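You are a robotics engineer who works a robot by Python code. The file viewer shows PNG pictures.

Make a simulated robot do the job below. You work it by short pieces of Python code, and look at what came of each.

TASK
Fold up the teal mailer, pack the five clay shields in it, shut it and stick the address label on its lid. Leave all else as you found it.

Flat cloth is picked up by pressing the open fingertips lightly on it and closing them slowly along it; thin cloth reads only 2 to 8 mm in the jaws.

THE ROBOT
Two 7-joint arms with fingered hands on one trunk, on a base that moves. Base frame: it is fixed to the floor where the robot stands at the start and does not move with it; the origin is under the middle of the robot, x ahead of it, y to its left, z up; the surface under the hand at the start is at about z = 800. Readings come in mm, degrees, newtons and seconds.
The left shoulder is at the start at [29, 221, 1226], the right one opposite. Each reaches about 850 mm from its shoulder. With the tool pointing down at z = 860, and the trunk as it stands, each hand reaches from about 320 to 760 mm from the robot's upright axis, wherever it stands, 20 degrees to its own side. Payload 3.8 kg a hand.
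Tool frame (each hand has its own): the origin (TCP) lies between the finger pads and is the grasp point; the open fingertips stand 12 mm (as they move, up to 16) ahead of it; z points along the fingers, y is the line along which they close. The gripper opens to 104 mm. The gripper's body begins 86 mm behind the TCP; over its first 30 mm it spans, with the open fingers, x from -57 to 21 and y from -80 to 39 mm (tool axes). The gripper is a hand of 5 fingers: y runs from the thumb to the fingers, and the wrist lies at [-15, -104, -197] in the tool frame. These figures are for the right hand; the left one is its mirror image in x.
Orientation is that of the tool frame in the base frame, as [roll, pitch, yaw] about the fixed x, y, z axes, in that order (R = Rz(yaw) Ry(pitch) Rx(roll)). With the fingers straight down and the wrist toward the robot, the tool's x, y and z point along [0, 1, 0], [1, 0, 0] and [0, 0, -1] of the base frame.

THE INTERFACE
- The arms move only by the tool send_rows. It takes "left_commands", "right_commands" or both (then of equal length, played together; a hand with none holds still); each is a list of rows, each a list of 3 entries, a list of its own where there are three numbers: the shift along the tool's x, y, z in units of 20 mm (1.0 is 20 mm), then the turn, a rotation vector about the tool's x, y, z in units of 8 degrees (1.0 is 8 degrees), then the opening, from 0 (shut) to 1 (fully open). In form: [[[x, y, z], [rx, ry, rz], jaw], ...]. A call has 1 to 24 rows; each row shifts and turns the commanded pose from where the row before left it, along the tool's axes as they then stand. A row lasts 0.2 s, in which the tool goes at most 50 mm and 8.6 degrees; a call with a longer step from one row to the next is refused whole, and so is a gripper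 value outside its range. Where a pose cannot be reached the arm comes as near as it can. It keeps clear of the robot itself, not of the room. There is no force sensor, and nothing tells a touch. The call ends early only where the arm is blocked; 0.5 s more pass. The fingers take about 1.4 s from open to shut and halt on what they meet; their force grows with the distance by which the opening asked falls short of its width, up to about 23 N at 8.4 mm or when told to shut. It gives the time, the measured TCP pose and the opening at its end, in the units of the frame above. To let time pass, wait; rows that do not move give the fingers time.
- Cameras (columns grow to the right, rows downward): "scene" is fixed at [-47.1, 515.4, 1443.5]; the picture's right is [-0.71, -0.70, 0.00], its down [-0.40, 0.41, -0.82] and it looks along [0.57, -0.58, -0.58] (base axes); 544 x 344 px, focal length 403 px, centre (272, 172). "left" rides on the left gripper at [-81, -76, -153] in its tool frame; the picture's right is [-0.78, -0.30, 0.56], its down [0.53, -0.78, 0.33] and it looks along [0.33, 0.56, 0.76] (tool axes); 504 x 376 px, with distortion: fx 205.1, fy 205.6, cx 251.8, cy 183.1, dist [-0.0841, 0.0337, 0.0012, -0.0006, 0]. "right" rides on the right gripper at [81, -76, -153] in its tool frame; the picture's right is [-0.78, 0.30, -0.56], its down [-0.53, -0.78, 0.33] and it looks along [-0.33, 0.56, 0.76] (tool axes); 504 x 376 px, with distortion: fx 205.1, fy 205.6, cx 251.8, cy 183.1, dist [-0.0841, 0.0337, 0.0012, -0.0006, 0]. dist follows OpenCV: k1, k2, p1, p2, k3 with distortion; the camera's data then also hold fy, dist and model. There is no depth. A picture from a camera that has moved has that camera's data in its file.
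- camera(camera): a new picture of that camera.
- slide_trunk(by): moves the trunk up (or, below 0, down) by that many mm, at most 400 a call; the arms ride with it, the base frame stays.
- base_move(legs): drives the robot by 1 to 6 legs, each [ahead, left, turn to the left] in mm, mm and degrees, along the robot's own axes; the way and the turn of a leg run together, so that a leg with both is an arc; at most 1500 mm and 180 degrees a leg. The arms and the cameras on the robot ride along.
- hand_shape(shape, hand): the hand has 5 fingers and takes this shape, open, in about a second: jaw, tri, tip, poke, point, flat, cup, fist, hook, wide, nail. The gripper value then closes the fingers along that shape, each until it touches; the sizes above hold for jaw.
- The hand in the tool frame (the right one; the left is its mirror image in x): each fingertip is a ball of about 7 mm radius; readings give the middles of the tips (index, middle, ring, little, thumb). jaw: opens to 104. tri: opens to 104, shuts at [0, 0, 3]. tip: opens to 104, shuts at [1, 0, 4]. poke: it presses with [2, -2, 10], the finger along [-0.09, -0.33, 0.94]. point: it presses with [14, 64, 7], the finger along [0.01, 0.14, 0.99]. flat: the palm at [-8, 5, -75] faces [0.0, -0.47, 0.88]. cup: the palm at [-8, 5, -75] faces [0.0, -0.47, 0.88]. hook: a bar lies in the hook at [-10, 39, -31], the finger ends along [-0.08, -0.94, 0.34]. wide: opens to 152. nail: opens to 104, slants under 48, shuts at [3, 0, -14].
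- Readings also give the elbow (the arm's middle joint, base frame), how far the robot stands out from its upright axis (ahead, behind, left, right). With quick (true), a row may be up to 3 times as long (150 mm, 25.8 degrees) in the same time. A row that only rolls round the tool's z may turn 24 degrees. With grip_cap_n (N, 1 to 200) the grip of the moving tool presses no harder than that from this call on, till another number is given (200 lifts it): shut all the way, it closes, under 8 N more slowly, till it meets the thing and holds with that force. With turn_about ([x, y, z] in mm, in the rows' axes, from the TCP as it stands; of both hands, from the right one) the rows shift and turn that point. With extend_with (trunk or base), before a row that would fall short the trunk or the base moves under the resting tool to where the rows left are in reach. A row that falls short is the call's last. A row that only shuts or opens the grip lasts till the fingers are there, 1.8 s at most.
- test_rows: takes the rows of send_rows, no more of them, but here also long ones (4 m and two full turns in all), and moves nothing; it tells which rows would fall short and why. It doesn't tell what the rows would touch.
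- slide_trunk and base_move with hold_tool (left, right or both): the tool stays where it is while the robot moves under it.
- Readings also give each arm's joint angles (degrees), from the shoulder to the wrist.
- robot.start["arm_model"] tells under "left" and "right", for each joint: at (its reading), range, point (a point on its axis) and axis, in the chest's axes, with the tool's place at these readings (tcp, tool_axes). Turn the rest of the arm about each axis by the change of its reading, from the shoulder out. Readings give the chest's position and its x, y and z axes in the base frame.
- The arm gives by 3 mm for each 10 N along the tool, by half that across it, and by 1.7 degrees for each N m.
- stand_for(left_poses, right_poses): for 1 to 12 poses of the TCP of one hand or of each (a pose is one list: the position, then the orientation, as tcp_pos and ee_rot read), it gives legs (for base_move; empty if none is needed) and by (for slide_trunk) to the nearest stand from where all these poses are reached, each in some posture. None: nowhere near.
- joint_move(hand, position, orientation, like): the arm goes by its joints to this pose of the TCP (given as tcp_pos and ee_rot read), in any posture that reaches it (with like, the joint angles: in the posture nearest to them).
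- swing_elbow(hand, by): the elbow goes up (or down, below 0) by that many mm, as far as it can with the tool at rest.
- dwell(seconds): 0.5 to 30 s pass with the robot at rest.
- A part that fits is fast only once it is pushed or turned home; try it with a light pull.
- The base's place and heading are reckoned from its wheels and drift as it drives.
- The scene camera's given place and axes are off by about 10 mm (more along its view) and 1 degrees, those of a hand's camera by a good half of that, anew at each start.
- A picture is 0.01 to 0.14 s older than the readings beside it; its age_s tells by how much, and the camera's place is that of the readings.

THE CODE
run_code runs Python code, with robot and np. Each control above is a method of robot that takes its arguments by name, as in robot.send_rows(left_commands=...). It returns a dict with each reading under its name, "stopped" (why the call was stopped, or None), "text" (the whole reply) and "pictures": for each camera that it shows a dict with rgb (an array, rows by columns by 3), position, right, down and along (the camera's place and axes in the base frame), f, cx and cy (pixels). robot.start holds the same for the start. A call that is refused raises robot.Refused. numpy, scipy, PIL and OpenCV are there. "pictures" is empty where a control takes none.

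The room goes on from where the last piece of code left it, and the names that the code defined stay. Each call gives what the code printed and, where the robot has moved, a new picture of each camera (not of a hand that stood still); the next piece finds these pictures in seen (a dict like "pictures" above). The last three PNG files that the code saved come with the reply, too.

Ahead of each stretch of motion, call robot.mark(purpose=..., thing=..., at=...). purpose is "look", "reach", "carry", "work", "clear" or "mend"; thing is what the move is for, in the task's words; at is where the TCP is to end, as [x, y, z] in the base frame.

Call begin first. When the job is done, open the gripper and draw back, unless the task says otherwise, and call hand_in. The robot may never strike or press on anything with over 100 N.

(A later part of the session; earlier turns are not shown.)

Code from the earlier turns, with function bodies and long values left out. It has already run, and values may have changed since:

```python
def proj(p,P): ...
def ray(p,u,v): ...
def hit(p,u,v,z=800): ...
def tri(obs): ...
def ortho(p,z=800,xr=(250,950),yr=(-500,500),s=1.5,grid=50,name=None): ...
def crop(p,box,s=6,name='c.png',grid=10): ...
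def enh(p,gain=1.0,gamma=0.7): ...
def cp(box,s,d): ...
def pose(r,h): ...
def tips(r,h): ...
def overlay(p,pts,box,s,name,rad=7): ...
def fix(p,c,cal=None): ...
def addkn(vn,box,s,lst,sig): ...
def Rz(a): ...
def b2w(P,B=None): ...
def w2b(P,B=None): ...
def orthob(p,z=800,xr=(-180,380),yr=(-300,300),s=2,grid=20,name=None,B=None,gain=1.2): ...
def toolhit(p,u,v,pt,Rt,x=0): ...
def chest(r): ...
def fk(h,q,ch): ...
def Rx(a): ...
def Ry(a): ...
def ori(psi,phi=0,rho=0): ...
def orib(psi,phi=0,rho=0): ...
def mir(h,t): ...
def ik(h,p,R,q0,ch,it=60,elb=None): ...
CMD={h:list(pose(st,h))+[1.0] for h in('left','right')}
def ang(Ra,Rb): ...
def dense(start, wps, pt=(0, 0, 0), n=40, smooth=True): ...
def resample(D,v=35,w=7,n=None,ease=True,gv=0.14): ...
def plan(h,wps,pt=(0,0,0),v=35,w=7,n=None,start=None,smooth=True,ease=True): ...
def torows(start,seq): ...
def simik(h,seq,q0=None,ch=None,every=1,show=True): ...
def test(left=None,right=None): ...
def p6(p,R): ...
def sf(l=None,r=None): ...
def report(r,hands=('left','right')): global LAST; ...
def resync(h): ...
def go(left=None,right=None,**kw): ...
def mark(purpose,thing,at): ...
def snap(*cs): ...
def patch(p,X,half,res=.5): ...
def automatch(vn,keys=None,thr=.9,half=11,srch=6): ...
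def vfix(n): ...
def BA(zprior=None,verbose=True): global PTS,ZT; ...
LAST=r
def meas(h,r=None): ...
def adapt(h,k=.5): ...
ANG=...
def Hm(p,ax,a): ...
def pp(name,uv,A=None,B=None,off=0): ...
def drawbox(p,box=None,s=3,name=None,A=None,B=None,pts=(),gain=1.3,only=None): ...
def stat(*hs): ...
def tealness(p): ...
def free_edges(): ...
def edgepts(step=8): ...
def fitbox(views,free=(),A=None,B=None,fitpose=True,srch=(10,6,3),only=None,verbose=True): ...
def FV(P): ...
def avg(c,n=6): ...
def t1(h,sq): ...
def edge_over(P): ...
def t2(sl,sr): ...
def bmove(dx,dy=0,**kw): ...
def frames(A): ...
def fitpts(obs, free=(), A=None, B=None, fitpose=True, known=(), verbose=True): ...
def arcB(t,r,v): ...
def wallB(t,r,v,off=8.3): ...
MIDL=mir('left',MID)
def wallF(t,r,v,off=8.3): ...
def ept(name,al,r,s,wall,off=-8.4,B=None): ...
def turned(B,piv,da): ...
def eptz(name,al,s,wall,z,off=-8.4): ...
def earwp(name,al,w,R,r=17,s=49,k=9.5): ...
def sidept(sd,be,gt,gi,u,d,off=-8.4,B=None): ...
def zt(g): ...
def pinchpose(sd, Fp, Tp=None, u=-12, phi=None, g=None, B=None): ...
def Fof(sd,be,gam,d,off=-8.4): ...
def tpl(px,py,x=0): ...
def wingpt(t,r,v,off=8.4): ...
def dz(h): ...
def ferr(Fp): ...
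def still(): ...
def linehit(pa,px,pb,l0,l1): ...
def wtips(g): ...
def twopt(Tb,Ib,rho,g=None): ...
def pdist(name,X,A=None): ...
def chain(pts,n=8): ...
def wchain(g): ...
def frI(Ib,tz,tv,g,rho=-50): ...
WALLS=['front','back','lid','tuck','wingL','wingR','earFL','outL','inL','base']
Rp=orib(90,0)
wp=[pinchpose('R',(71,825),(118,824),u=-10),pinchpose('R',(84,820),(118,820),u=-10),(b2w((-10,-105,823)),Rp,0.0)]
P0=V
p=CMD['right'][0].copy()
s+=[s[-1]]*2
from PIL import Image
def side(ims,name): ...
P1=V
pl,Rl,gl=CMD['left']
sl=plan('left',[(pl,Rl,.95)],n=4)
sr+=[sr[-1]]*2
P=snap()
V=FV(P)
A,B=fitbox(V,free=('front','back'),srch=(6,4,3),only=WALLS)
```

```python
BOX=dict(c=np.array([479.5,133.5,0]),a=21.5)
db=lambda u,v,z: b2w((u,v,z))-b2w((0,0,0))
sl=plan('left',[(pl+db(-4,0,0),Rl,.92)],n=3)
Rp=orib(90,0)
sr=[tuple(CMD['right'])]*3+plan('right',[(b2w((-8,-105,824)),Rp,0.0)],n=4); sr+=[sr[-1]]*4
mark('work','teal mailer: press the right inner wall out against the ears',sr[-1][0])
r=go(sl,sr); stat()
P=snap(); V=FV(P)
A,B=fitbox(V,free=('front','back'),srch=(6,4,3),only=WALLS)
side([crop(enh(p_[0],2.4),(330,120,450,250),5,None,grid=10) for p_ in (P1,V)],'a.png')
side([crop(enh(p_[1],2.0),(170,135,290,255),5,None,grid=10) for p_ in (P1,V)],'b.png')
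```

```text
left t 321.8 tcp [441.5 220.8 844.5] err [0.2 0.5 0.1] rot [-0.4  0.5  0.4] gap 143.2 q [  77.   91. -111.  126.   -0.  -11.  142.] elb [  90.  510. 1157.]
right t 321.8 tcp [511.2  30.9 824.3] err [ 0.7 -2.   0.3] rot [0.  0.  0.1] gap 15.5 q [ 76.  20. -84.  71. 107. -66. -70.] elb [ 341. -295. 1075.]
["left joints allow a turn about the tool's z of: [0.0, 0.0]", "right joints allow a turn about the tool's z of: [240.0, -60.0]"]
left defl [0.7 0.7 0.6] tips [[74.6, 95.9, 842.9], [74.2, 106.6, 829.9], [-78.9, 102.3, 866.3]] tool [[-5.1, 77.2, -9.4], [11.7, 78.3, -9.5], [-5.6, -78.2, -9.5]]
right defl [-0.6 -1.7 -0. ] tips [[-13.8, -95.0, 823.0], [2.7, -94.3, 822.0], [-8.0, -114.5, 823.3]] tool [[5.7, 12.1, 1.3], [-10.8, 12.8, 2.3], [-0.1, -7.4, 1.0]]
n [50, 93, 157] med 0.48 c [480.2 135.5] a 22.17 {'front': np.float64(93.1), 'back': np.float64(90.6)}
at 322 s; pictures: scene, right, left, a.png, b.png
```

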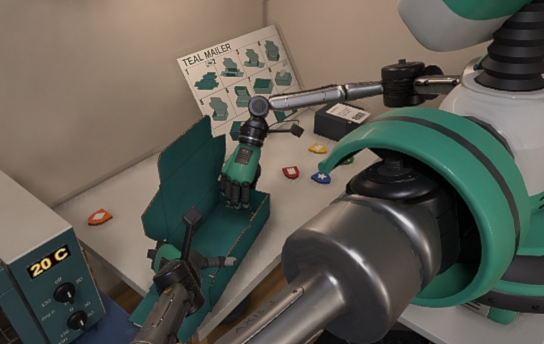

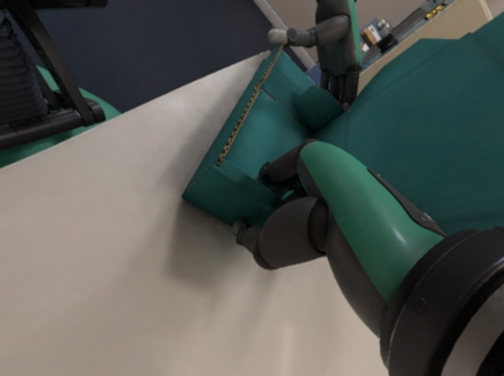

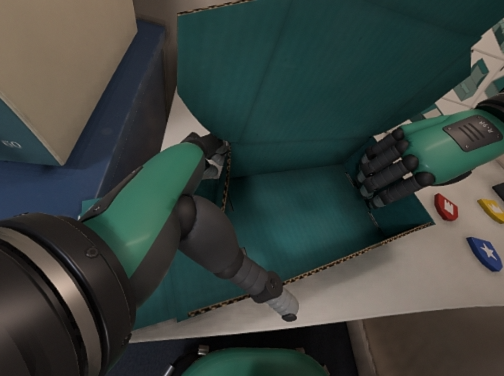

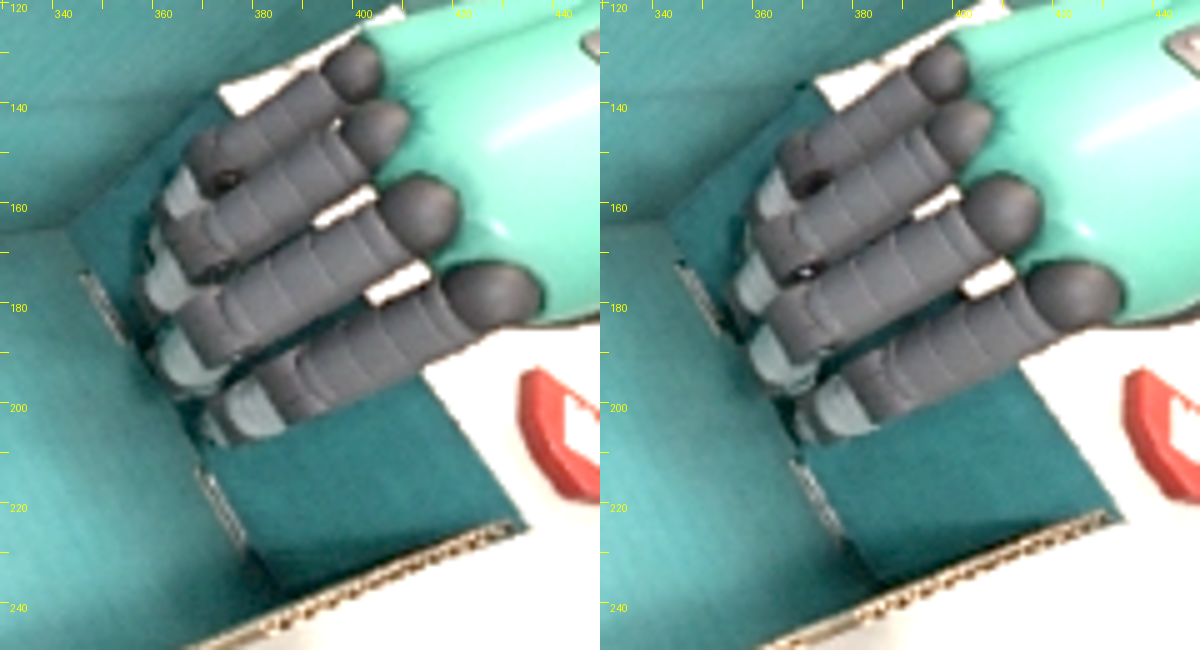

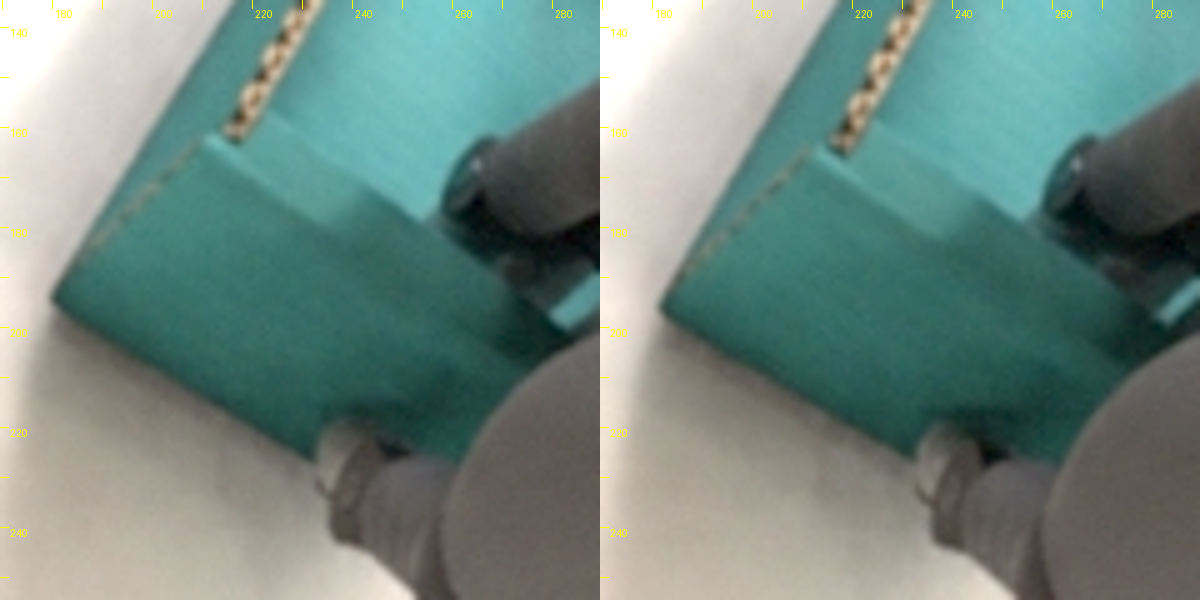

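```python
T=tips(LAST,'right'); mid=(T[4]+(T[0]+T[1])/2)/2
BOX=dict(c=np.array([480.0,134.5,0]),a=22.0); print(w2b(mid))
BOX['c']+=db(0,w2b(mid)[1]+105,0); print(BOX); ANG.update(front=92,back=90,outR=90,topR=70,inR=110)
stat('left')
W1,_=twopt((-82,106,881),(80,100,844),-50,1); W2,_=twopt((-80,110,888),(80,128,846),-50,1); W3,_=twopt((-108,110,900),(50,134,858),-49,1)
H,_=twopt((-108,112,930),(40,134,900),-45,.85)
wp=[(w[0]+w[1]@MIDL,w[1],w[2]) for w in (W1,W2,W3,H)]+[(b2w((-15,45,922)),orib(-34,-11,-20),.72),(b2w((-58,-35,907)),orib(-47,-6,-4),.69),(b2w((-58,-88,898)),orib(-29,0),.69),(b2w((-55,-103.5,890)),orib(-22,0),.69)]
s=plan('left',wp[:2],pt=MIDL,v=10,w=4,ease=False); s+=plan('left',wp[2:],pt=MIDL,v=33,w=7.5,start=s[-1],ease=False)
print(len(s)); t2(s,None); q=simik('left',s,every=4)
for p_,R_,g in s[:14]:
    C={k:p_+chain(v)@R_.T for k,v in wchain(max(g,.7)).items()}
    print('%.2f'%g,{k+':'+n:round(float(pdist(n,C[k]).min())) for k,n in (('idx','wingL'),('idx','back'),('idx','lid'),('idx','earBL'),('mid','earBL'),('th','front'),('th','earFL'))})
```

```text
[  -8.53851142 -105.22828475  822.9       ]
{'c': array([480.08551697, 134.28833807,   0.        ]), 'a': 22.0}
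left defl [0.7 0.7 0.6] tips [[74.6, 94.7, 842.9], [74.3, 105.4, 829.9], [-78.9, 102.4, 866.3]] tool [[-5.1, 77.2, -9.4], [11.7, 78.3, -9.5], [-5.6, -78.2, -9.5]]
22
22 ['left hand would fall short: row 8 (row 8: joint 4 at its end (1 is at the shoulder); short by 17.0 mm and 6.0 degrees; another posture of the arm reac']
0 [442. 220. 848.] q [  76.   91. -110.  127.   10.  -11.  134.] e0.0 elb [  90.  513. 1157.] wr [309. 346. 977.]
4 [437. 235. 857.] q [  78.   95. -110.  131.   11.  -17.  143.] e0.0 elb [  72.  514. 1163.] wr [294. 345. 988.]
6 [400. 230. 899.] q [  84.  104. -111.  138.   38.  -20.  114.] e21.4 elb [  27.  511. 1172.] wr [ 274.  347. 1030.]
7 [397. 233. 914.] q [  99.  107. -119.  138.   60.  -27.   87.] e26.0 elb [  12.  508. 1156.] wr [ 284.  354. 1053.]
8 [394. 232. 921.] q [ 118.  111. -132.  138.   69.  -37.   70.] e22.3 elb [   2.  502. 1124.] wr [ 291.  356. 1068.]
12 [391. 206. 937.] q [ 119.  100. -124.  141.   76.  -48.   54.] e0.0 elb [  54.  513. 1147.] wr [ 315.  315. 1117.]
16 [387. 135. 930.] q [ 120.   74. -123.  141.   68.  -51.   57.] e0.0 elb [ 175.  495. 1200.] wr [ 333.  214. 1132.]
20 [399.  28. 903.] q [ 110.   34. -116.  136.   46.  -75.  106.] e0.0 elb [ 325.  362. 1221.] wr [ 298.   57. 1100.]
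21 [409.   7. 894.] q [ 107.   26. -114.  130.   48.  -81.  113.] e0.0 elb [ 344.  326. 1211.] wr [ 305.   22. 1092.]
0.96 {'idx:wingL': 10, 'idx:back': 9, 'idx:lid': 20, 'idx:earBL': 9, 'mid:earBL': 7, 'th:front': 9, 'th:earFL': 8}
0.99 {'idx:wingL': 12, 'idx:back': 12, 'idx:lid': 23, 'idx:earBL': 12, 'mid:earBL': 9, 'th:front': 15, 'th:earFL': 16}
1.00 {'idx:wingL': 15, 'idx:back': 11, 'idx:lid': 26, 'idx:earBL': 11, 'mid:earBL': 11, 'th:front': 17, 'th:earFL': 19}
1.00 {'idx:wingL': 23, 'idx:back': 16, 'idx:lid': 32, 'idx:earBL': 16, 'mid:earBL': 20, 'th:front': 20, 'th:earFL': 22}
1.00 {'idx:wingL': 32, 'idx:back': 26, 'idx:lid': 40, 'idx:earBL': 26, 'mid:earBL': 32, 'th:front': 24, 'th:earFL': 24}
1.00 {'idx:wingL': 32, 'idx:back': 34, 'idx:lid': 42, 'idx:earBL': 23, 'mid:earBL': 30, 'th:front': 46, 'th:earFL': 46}
0.90 {'idx:wingL': 33, 'idx:back': 49, 'idx:lid': 49, 'idx:earBL': 33, 'mid:earBL': 32, 'th:front': 70, 'th:earFL': 70}
0.84 {'idx:wingL': 38, 'idx:back': 60, 'idx:lid': 50, 'idx:earBL': 46, 'mid:earBL': 40, 'th:front': 80, 'th:earFL': 81}
0.82 {'idx:wingL': 41, 'idx:back': 65, 'idx:lid': 48, 'idx:earBL': 52, 'mid:earBL': 44, 'th:front': 85, 'th:earFL': 86}
0.81 {'idx:wingL': 45, 'idx:back': 70, 'idx:lid': 48, 'idx:earBL': 58, 'mid:earBL': 47, 'th:front': 90, 'th:earFL': 89}
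0.79 {'idx:wingL': 50, 'idx:back': 77, 'idx:lid': 51, 'idx:earBL': 65, 'mid:earBL': 53, 'th:front': 93, 'th:earFL': 92}
0.78 {'idx:wingL': 55, 'idx:back': 84, 'idx:lid': 55, 'idx:earBL': 74, 'mid:earBL': 60, 'th:front': 95, 'th:earFL': 95}
0.76 {'idx:wingL': 63, 'idx:back': 91, 'idx:lid': 63, 'idx:earBL': 86, 'mid:earBL': 70, 'th:front': 95, 'th:earFL': 96}
0.74 {'idx:wingL': 74, 'idx:back': 98, 'idx:lid': 70, 'idx:earBL': 98, 'mid:earBL': 82, 'th:front': 96, 'th:earFL': 97}
at 322 s; pictures: scene
```

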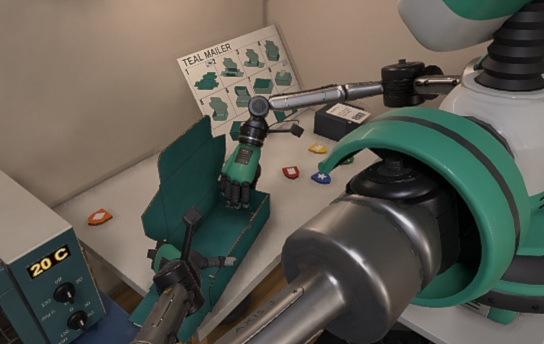

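```python
wp=[(w[0]+w[1]@MIDL,w[1],w[2]) for w in (W1,W2)]+[(b2w((33,133,866)),orib(8,-19,-47),.95),(b2w((22,115,912)),orib(-14,-17,-36),.8),(b2w((-15,45,920)),orib(-36,-11,-18),.72),(b2w((-58,-35,907)),orib(-47,-6,-4),.69),(b2w((-58,-88,898)),orib(-29,0),.69),(b2w((-55,-103.5,890)),orib(-22,0),.69)]
s=plan('left',wp[:2],pt=MIDL,v=10,w=4,ease=False); s+=plan('left',wp[2:],pt=MIDL,v=33,w=7.5,start=s[-1],ease=False)
print(len(s)); t2(s,None); q=simik('left',s,every=4)
for p_,R_,g in s[3:14]:
    C={k:p_+chain(v)@R_.T for k,v in wchain(max(g,.7)).items()}; C['ring']=C['mid']+R_@[17,2,-4]
    print('%.2f'%g,{k+':'+n:round(float(pdist(n,C[k]).min())) for k,n in (('idx','wingL'),('idx','back'),('idx','lid'),('idx','earBL'),('mid','earBL'),('ring','earBL'),('ring','wingL'),('th','front'),('th','earFL'))})
```

```text
21
21 ['every row is in reach']
0 [442. 220. 848.] q [  76.   91. -110.  127.   10.  -11.  134.] e0.0 elb [  90.  513. 1157.] wr [309. 346. 977.]
4 [437. 235. 857.] q [  78.   95. -110.  131.   11.  -17.  143.] e0.0 elb [  72.  514. 1163.] wr [294. 345. 988.]
8 [405. 252. 918.] q [ 42. 106. -62. 131. 110. -21.  34.] e0.0 elb [  52.  509. 1226.] wr [ 317.  388. 1073.]
12 [396. 208. 938.] q [ 43.  94. -47. 135.  90. -46.  39.] e0.0 elb [  89.  514. 1185.] wr [ 348.  319. 1127.]
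16 [383. 102. 920.] q [ 49.  61. -53. 142.  52. -78.  49.] e0.0 elb [ 195.  464. 1064.] wr [ 322.  166. 1125.]
20 [409.   7. 894.] q [  52.   28.  -70.  130.   19. -105.   77.] e0.0 elb [274. 335. 993.] wr [ 305.   22. 1092.]
1.00 {'idx:wingL': 23, 'idx:back': 16, 'idx:lid': 32, 'idx:earBL': 16, 'mid:earBL': 20, 'ring:earBL': 33, 'ring:wingL': 56, 'th:front': 20, 'th:earFL': 22}
1.00 {'idx:wingL': 32, 'idx:back': 26, 'idx:lid': 40, 'idx:earBL': 26, 'mid:earBL': 32, 'ring:earBL': 43, 'ring:wingL': 64, 'th:front': 24, 'th:earFL': 24}
0.98 {'idx:wingL': 21, 'idx:back': 27, 'idx:lid': 35, 'idx:earBL': 26, 'mid:earBL': 34, 'ring:earBL': 47, 'ring:wingL': 55, 'th:front': 48, 'th:earFL': 40}
0.96 {'idx:wingL': 12, 'idx:back': 30, 'idx:lid': 36, 'idx:earBL': 28, 'mid:earBL': 33, 'ring:earBL': 46, 'ring:wingL': 44, 'th:front': 68, 'th:earFL': 55}
0.92 {'idx:wingL': 12, 'idx:back': 37, 'idx:lid': 33, 'idx:earBL': 35, 'mid:earBL': 32, 'ring:earBL': 43, 'ring:wingL': 32, 'th:front': 82, 'th:earFL': 69}
0.87 {'idx:wingL': 19, 'idx:back': 50, 'idx:lid': 31, 'idx:earBL': 47, 'mid:earBL': 38, 'ring:earBL': 42, 'ring:wingL': 20, 'th:front': 94, 'th:earFL': 83}
0.83 {'idx:wingL': 26, 'idx:back': 63, 'idx:lid': 33, 'idx:earBL': 58, 'mid:earBL': 47, 'ring:earBL': 45, 'ring:wingL': 20, 'th:front': 103, 'th:earFL': 93}
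0.79 {'idx:wingL': 34, 'idx:back': 72, 'idx:lid': 37, 'idx:earBL': 65, 'mid:earBL': 52, 'ring:earBL': 46, 'ring:wingL': 25, 'th:front': 104, 'th:earFL': 95}
0.77 {'idx:wingL': 46, 'idx:back': 81, 'idx:lid': 46, 'idx:earBL': 75, 'mid:earBL': 59, 'ring:earBL': 50, 'ring:wingL': 33, 'th:front': 100, 'th:earFL': 94}
0.75 {'idx:wingL': 63, 'idx:back': 91, 'idx:lid': 61, 'idx:earBL': 90, 'mid:earBL': 74, 'ring:earBL': 61, 'ring:wingL': 44, 'th:front': 96, 'th:earFL': 94}
0.73 {'idx:wingL': 85, 'idx:back': 103, 'idx:lid': 76, 'idx:earBL': 109, 'mid:earBL': 92, 'ring:earBL': 78, 'ring:wingL': 59, 'th:front': 93, 'th:earFL': 95}
at 322 s; pictures: scene
```

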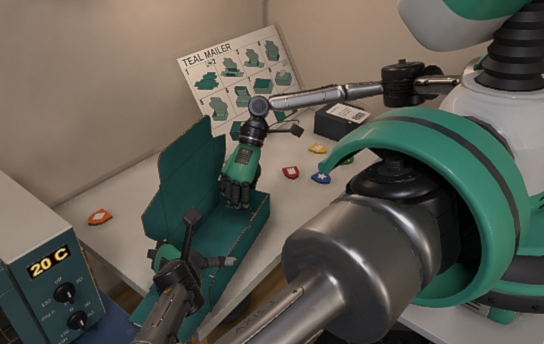

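```python
wp[2]=(b2w((27,134,860)),orib(9,-19,-47),.95); wp[3]=(b2w((16,115,910)),orib(-14,-17,-36),.8)
s1=plan('left',wp[:2],pt=MIDL,v=10,w=4,ease=False); s=s1+plan('left',wp[2:],pt=MIDL,v=33,w=7.5,start=s1[-1],ease=False)
t2(s,None)
mark('reach','teal mailer: top of the right side wall',s[-1][0])
r=go(s,None); stat()
P=snap(); V=FV(P)
A,B=fitbox(V,free=('front','back'),srch=(6,4,3),only=WALLS)
T=tips(LAST,'left')
drawbox(V[0],(205,150,295,240),11,'a.png',only=['outR','topR'],pts=T[:3],gain=2)
drawbox(V[1],(160,130,310,260),7,'b.png',only=['outR','topR'],pts=T[:2],gain=1.8)
```

```text
21 ['every row is in reach']
left t 326.6 tcp [411.7   7.6 894.6] err [2.5 0.6 0.3] rot [ 0.2 -0.3  0.2] gap 104.5 q [  54.   29.  -71.  130.   20. -105.   78.] elb [281. 338. 998.]
right t 326.6 tcp [510.3  31.8 825.4] err [-0.2 -1.1  1.4] rot [0.  0.  0.1] gap 10.1 q [ 76.  20. -85.  72. 108. -66. -70.] elb [ 339. -293. 1081.]
["left joints allow a turn about the tool's z of: [260.0, -80.0]"]
left defl [ 1.7 -1.1  0.4] tips [[-58.5, -119.7, 893.1], [-50.3, -104.1, 891.5], [-167.5, -69.2, 893.6]] tool [[-6.4, 58.9, 1.8], [11.1, 60.8, 3.5], [0.0, -61.0, 0.7]]
right defl [-0.9 -0.5  1.4] tips [[-17.2, -93.6, 823.4], [0.6, -93.5, 821.7], [-11.6, -113.2, 823.7]] tool [[6.9, 12.7, 2.0], [-10.9, 12.9, 3.7], [1.2, -6.9, 1.7]]
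n [61, 38, 107] med 0.57 c [480.5 138.2] a 20.87 {'front': np.float64(85.9), 'back': np.float64(89.9)}
at 327 s; pictures: scene, right, left, a.png, b.png
```

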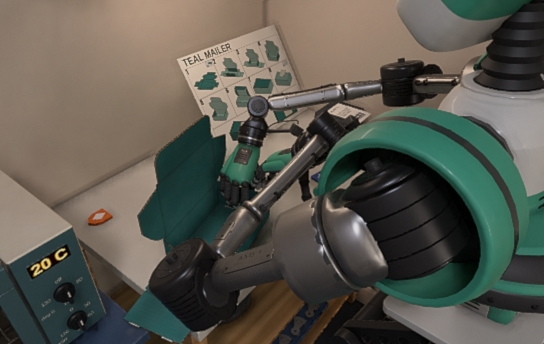

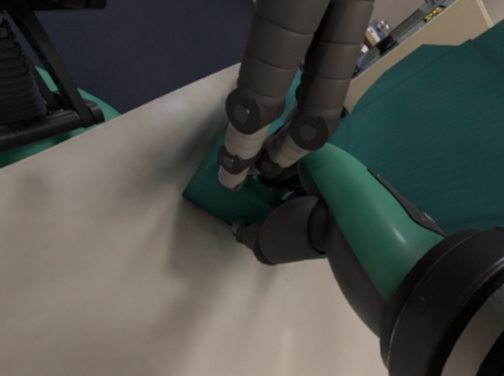

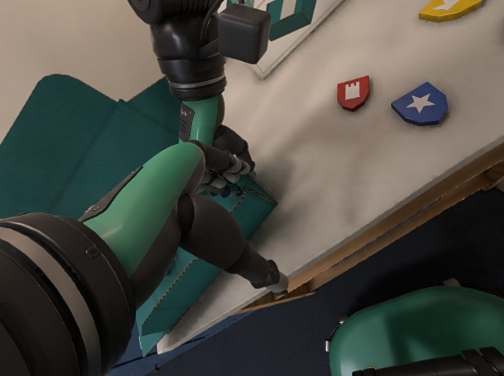

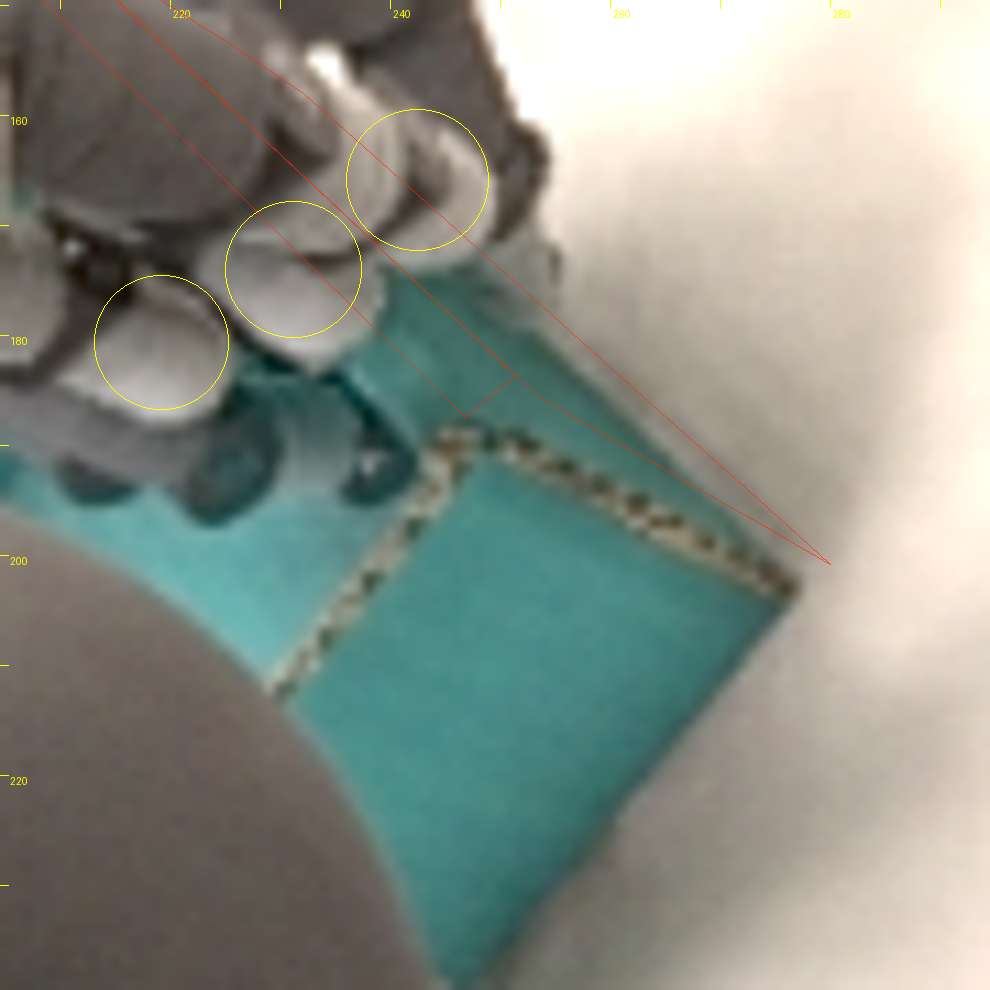

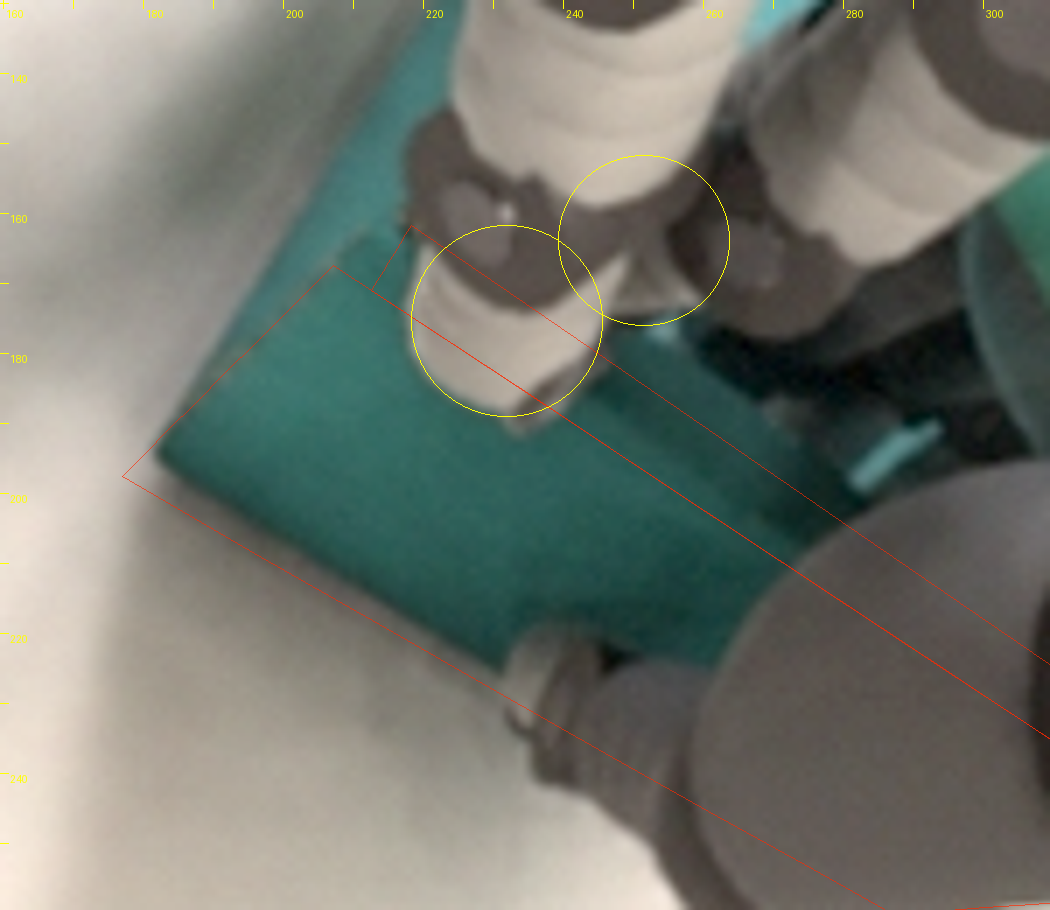

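```python
for z in (871,873):
    print(z,'L',[w2b(hit(V[0],*p_,z)).round(1)[:2].tolist() for p_ in ((243,190),(235.5,183),(249,188),(251,189))])
    print(z,'R',[w2b(hit(V[1],*p_,z)).round(1)[:2].tolist() for p_ in ((259,180),(280,197),(250,186),(268,199),(211,163))])
print('base',w2b(hit(V[0],277,203,801)).round(1),w2b(hit(V[1],182,194.5,801)).round(1),w2b(hit(V[1],231,224,801)).round(1))
print('tip',w2b(tips(LAST,'left')[1]).round(1),'seen',w2b(hit(V[0],232.7,176,891.5)).round(1),'cmd',w2b(CMD['left'][0]+CMD['left'][1]@[11.1,60.8,3.5]).round(1))
crop(enh(V[0],2.6),(225,165,265,205),24,'a.png',grid=5)
```

```text
871 L [[-61.1, -96.5], [-44.4, -95.9], [-66.5, -103.2], [-69.8, -104.0]]
871 R [[-32.2, -94.4], [-11.2, -95.9], [-37.0, -103.1], [-20.5, -103.5], [-67.4, -105.5]]
873 L [[-62.8, -96.9], [-46.4, -96.3], [-68.2, -103.6], [-71.5, -104.4]]
873 R [[-33.1, -96.0], [-12.5, -97.5], [-37.9, -104.5], [-21.8, -105.0], [-67.7, -106.8]]
base [ -65.5 -103.2  801. ] [ -65.  -103.4  801. ] [ -10.3 -104.   801. ]
tip [ -50.3 -104.1  891.5] seen [ -54.2 -103.7  891.5] cmd [ -52.9 -103.9  890.8]
at 327 s; pictures: a.png
```

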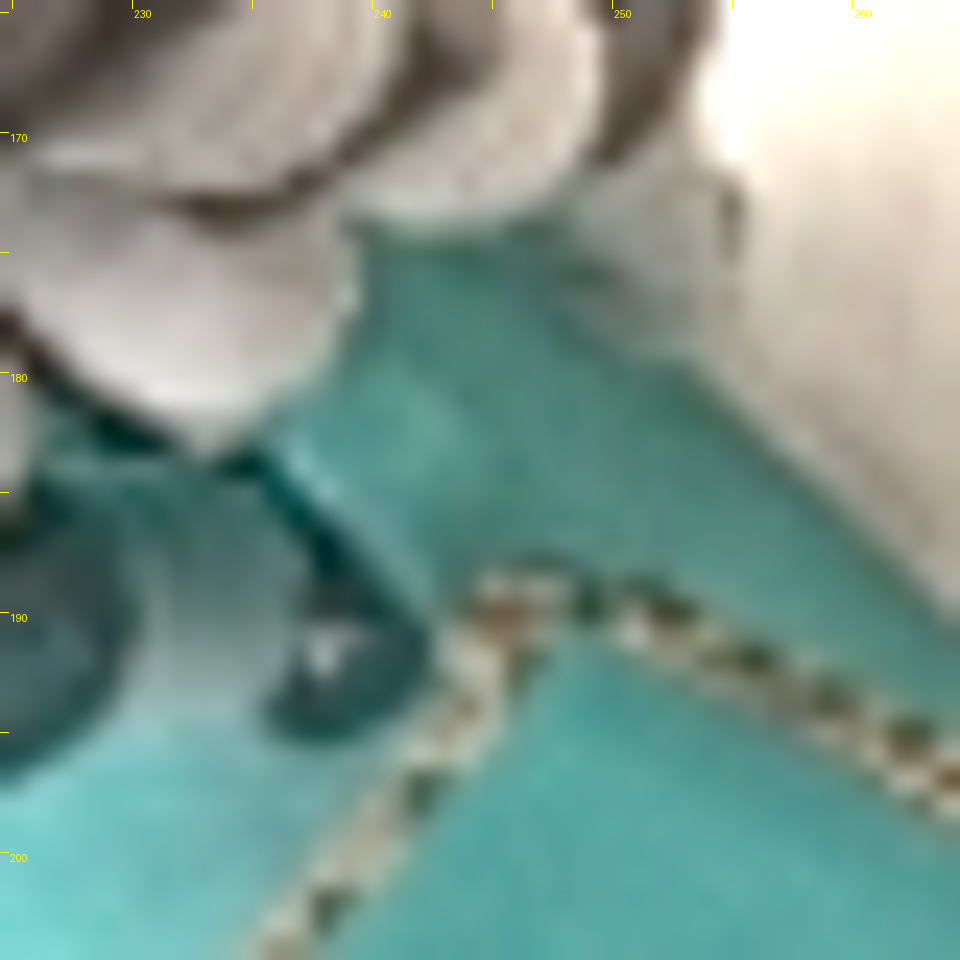

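```python
PM=np.array([11.1,60.8,3.5]); R=CMD['left'][1]
s=plan('left',[(b2w((-52,-99.6,882)),R,.69),(b2w((-52,-99.6,871.5)),R,.69)],pt=PM,v=4,ease=False)
mark('work','teal mailer: press the top of the right side wall down',s[-1][0])
r=go(s,None); stat()
Pa=FV(snap())
r=go(None,[tuple(CMD['right'])]*5,grip_cap_n=5); stat()
V=FV(snap())
side([crop(enh(p_[0],2.2),(215,160,285,220),9,None,grid=10) for p_ in (Pa,V)],'a.png')
side([crop(enh(p_[1],2.0),(190,135,310,255),5,None,grid=10) for p_ in (Pa,V)],'b.png')
```

```text
left t 328.2 tcp [408.7  10.4 880.5] err [ 0.3 -1.   5.5] rot [-0.  -1.8 -0.1] gap 105.6 q [  53.   30.  -73.  130.   16. -103.   78.] elb [272. 342. 997.]
right t 328.2 tcp [510.1  31.8 825.4] err [-0.4 -1.1  1.4] rot [-0.1 -0.1  0.1] gap 10.1 q [ 76.  20. -85.  71. 108. -66. -70.] elb [ 338. -294. 1077.]
["left joints allow a turn about the tool's z of: [260.0, -20.0]"]
left defl [ 0.8 -0.8  6.4] tips [[-60.4, -116.2, 880.6], [-52.8, -100.5, 879.6], [-169.1, -65.2, 877.9]] tool [[-6.4, 58.9, 1.8], [11.0, 60.0, 2.8], [0.0, -61.0, 0.7]]
right defl [-0.9  0.2  1.3] tips [[-17.4, -93.5, 823.4], [0.4, -93.5, 821.7], [-10.4, -112.6, 823.0]] tool [[6.9, 12.7, 2.0], [-10.9, 12.9, 3.7], [-0.2, -6.3, 2.4]]
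left t 329.6 tcp [408.2  10.7 880.9] err [-0.2 -0.7  5.9] rot [ 0.1 -1.9 -0.2] gap 104.5 q [  53.   31.  -73.  131.   16. -103.   78.] elb [272. 342. 997.]
right t 329.6 tcp [508.2  34.1 823.9] err [-2.3  1.2 -0.1] rot [-0.1 -0.   0.1] gap 12.1 q [ 76.  20. -85.  72. 108. -66. -70.] elb [ 343. -295. 1078.]
["right joints allow a turn about the tool's z of: [70.0, -60.0]"]
left defl [ 0.6 -0.2  6.9] tips [[-60.8, -115.9, 881.0], [-53.2, -100.3, 878.8], [-169.4, -64.6, 878.2]] tool [[-6.4, 58.9, 1.8], [10.9, 60.0, 4.1], [0.0, -61.0, 0.7]]
right defl [-1.5  2.1  0.6] tips [[-17.1, -90.2, 820.6], [-0.5, -90.6, 820.2], [-11.6, -112.5, 822.0]] tool [[5.7, 13.2, 3.3], [-10.9, 12.9, 3.7], [0.1, -9.1, 1.9]]
at 330 s; pictures: scene, left, a.png, b.png
```

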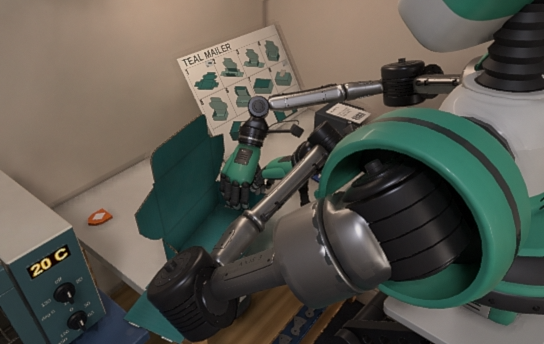

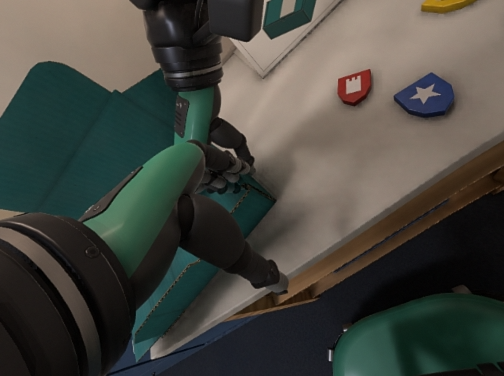

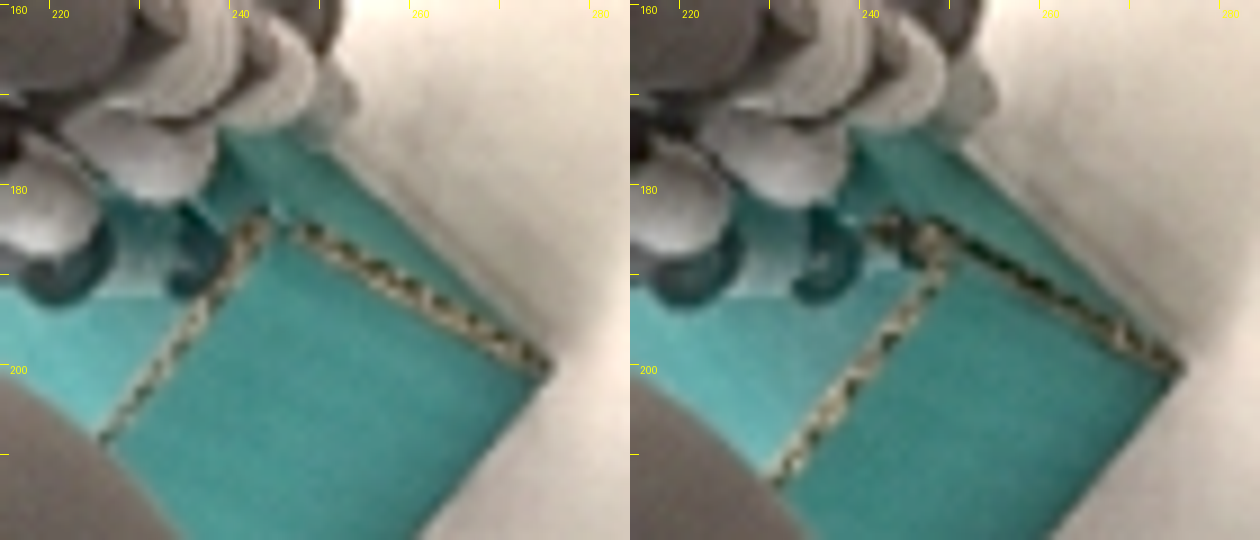

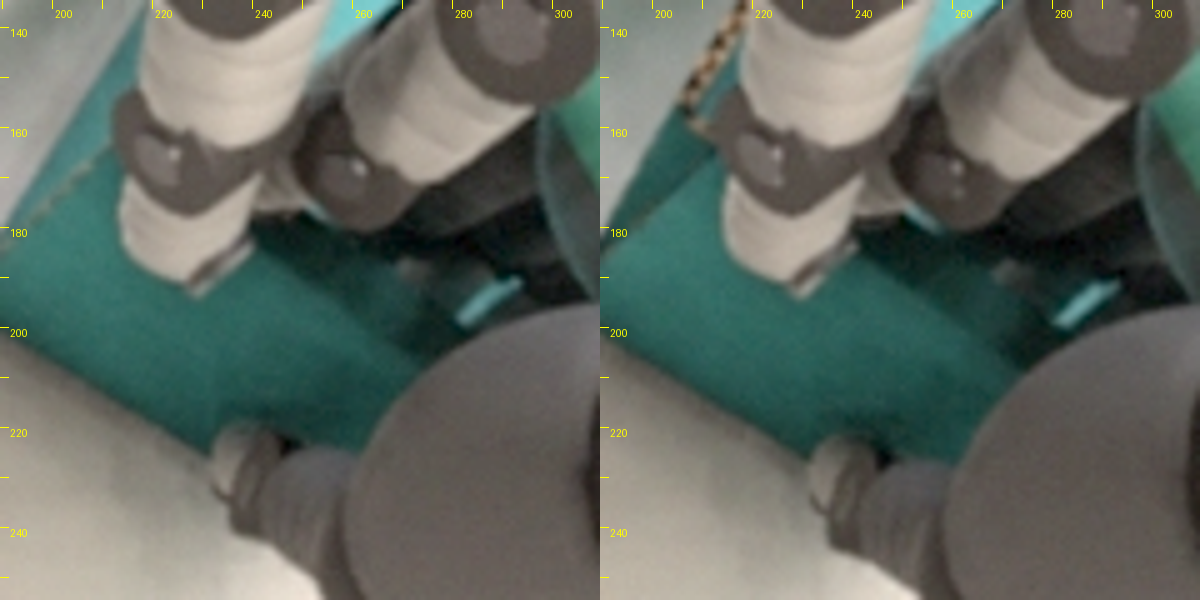

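```python
s=plan('left',[(b2w((-52,-99.2,866.5)),R,.69)],pt=PM,n=3); s+=[s[-1]]*2
r=go(s,None); stat()
Pa=FV(snap())
r=go(None,[tuple(CMD['right'])]*6,grip_cap_n=200); stat()
V=FV(snap())
side([crop(enh(p_[0],2.6),(228,168,263,203),18,None,grid=5) for p_ in (Pa,V)],'a.png')
side([crop(enh(p_[2],1.8),(200,160,290,250),7,None,grid=10) for p_ in (Pa,V)],'b.png')
A,B=fitbox(V,free=('front','back'),A=dict(ANG,front=84,back=84),B=B,srch=(6,4,3),only=WALLS)
```

```text
left t 331.3 tcp [409.7  10.7 880. ] err [ 1.5 -1.  10. ] rot [ 0.1 -2.5 -0.2] gap 105.5 q [  53.   31.  -74.  131.   15. -102.   79.] elb [270. 348. 996.]
right t 331.3 tcp [508.1  34.  823.9] err [-2.4  1.1 -0.1] rot [-0.1 -0.   0.1] gap 9.1 q [ 76.  20. -85.  71. 108. -66. -70.] elb [ 343. -295. 1078.]
["left joints allow a turn about the tool's z of: [260.0, -20.0]"]
left defl [ 1.  -1.  10.1] tips [[-59.4, -116.4, 880.8], [-52.0, -100.4, 879.0], [-168.0, -65.2, 876.6]] tool [[-6.4, 58.9, 1.8], [11.2, 59.7, 3.6], [0.0, -61.0, 0.7]]
right defl [-1.5  1.8  0.6] tips [[-18.0, -90.1, 819.9], [-0.3, -90.9, 820.9], [-12.1, -112.3, 821.4]] tool [[6.5, 13.3, 4.0], [-11.2, 12.7, 3.0], [0.4, -8.8, 2.5]]
left t 333.3 tcp [409.5  10.9 880.4] err [ 1.3 -0.8 10.4] rot [ 0.2 -2.6 -0.1] gap 104.6 q [  53.   31.  -74.  131.   15. -102.   79.] elb [270. 348. 996.]
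right t 333.3 tcp [508.3  33.9 823.6] err [-2.2  1.  -0.4] rot [-0.1  0.2  0.5] gap 6.9 q [ 76.  20. -85.  71. 108. -66. -71.] elb [ 341. -293. 1076.]
["right joints allow a turn about the tool's z of: [80.0, -60.0]"]
left defl [ 1.2 -0.8 10.5] tips [[-59.5, -116.1, 881.3], [-51.9, -100.3, 879.9], [-168.1, -65.0, 876.9]] tool [[-6.4, 58.9, 1.8], [11.0, 59.9, 3.3], [0.0, -61.0, 0.7]]
right defl [-1.   1.5  0.7] tips [[-16.2, -92.4, 819.4], [-0.2, -92.5, 820.6], [-11.6, -110.5, 821.5]] tool [[4.7, 11.2, 4.2], [-11.3, 11.1, 3.0], [0.1, -6.9, 2.1]]
n [71, 35, 88] med 0.47 c [480.5 138.3] a 20.70 {'front': np.float64(86.0), 'back': np.float64(85.1)}
at 333 s; pictures: scene, right, a.png, b.png
```

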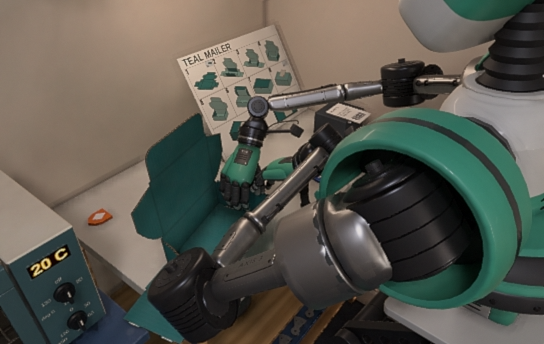

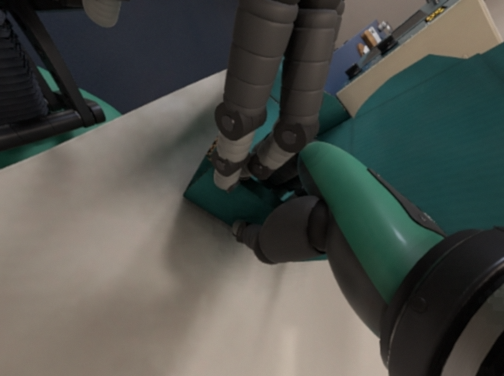

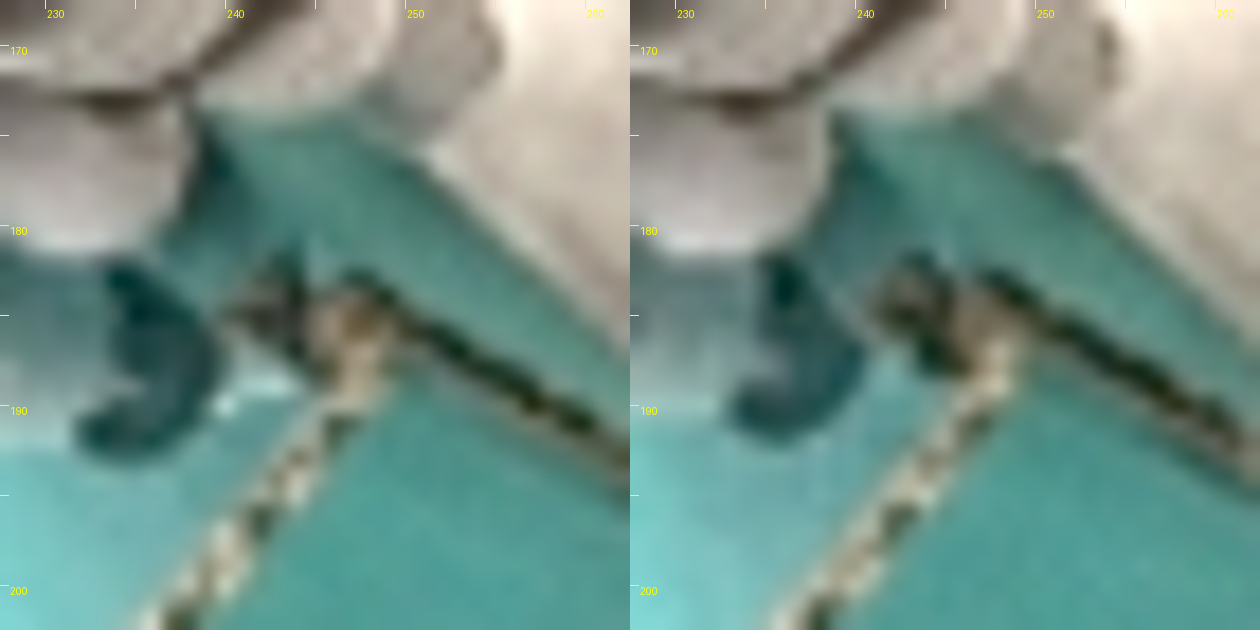

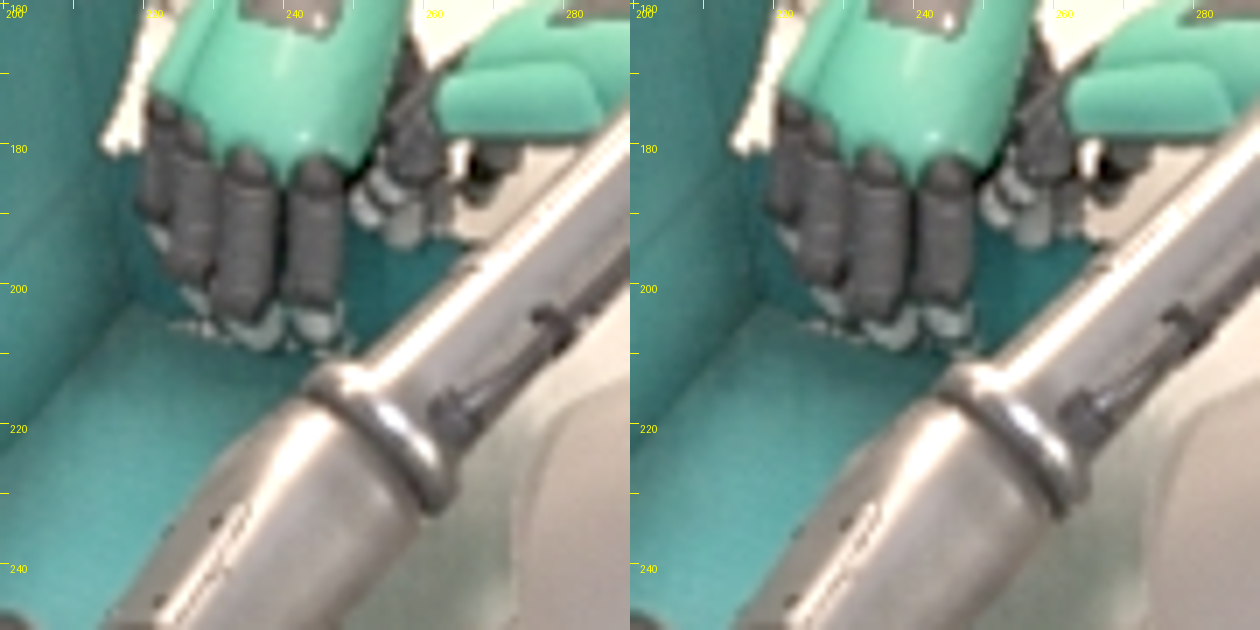

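```python
print(w2b(hit(Pa[0],242,189,802)).round(1))
Va=V
p,Rp,_=CMD['right']; p=p+db(-1,1.5,0)
s=plan('right',[(p+[0,0,-8],Rp,0.0)],n=3); s+=[s[-1]]
mark('work','teal mailer: press the right inner wall down into its slots',s[-1][0])
r=go(None,s); stat(); Vb=FV(snap())
s=plan('right',[(p+[0,0,-10],Rp,0.0)],n=5)
r=go(None,s,grip_cap_n=10); stat(); V=FV(snap())
side([crop(enh(p_[0],2.6),(228,168,258,203),14,None,grid=5) for p_ in (Va,Vb,V)],'a.png')
side([crop(enh(p_[2],2),(212,180,272,220),7,None,grid=10) for p_ in (Va,Vb,V)],'b.png')
```

```text
[ -3.7 -81.3 802. ]
left t 334.3 tcp [409.4  10.8 879.9] err [ 1.2 -0.9  9.9] rot [ 0.2 -2.5 -0. ] gap 105.2 q [  52.   31.  -74.  131.   15. -102.   79.] elb [270. 348. 996.]
right t 334.3 tcp [509.7  34.5 824.1] err [0.6 0.6 8.1] rot [ 0.2 -0.2  0.4] gap 7.5 q [ 76.  20. -85.  71. 108. -66. -71.] elb [ 340. -291. 1076.]
["right joints allow a turn about the tool's z of: [70.0, -60.0]"]
left defl [ 0.2 -1.2  9.6] tips [[-59.6, -116.0, 880.6], [-51.1, -100.9, 879.8], [-168.3, -65.2, 876.5]] tool [[-6.4, 58.9, 1.8], [10.8, 61.0, 2.8], [0.0, -61.0, 0.7]]
right defl [ 0.2 -0.4  7.9] tips [[-14.6, -92.4, 819.9], [1.4, -92.5, 821.2], [-10.0, -110.5, 822.0]] tool [[4.7, 11.2, 4.2], [-11.3, 11.1, 3.0], [0.1, -6.9, 2.1]]
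left t 335.8 tcp [409.7  11.1 880.3] err [ 1.5 -0.6 10.3] rot [ 0.2 -2.6 -0. ] gap 104.5 q [  53.   31.  -74.  131.   15. -102.   79.] elb [270. 348. 996.]
right t 335.8 tcp [508.5  34.3 821.5] err [-0.6  0.4  7.5] rot [ 0.2 -0.2  0.3] gap 8.0 q [ 76.  20. -85.  71. 108. -65. -71.] elb [ 340. -293. 1073.]
["right joints allow a turn about the tool's z of: [70.0, -60.0]"]
left defl [ 0.9 -1.1 10.6] tips [[-59.2, -115.9, 881.2], [-51.7, -99.6, 878.5], [-167.9, -65.0, 876.8]] tool [[-6.4, 58.9, 1.8], [11.5, 59.6, 4.5], [0.0, -61.0, 0.7]]
right defl [-0.3  0.8  7.8] tips [[-16.9, -92.2, 817.7], [-0.7, -92.4, 819.4], [-10.8, -112.3, 817.8]] tool [[5.8, 11.1, 3.8], [-10.4, 11.0, 2.2], [-0.3, -9.0, 3.7]]
at 336 s; pictures: scene, a.png, b.png
```

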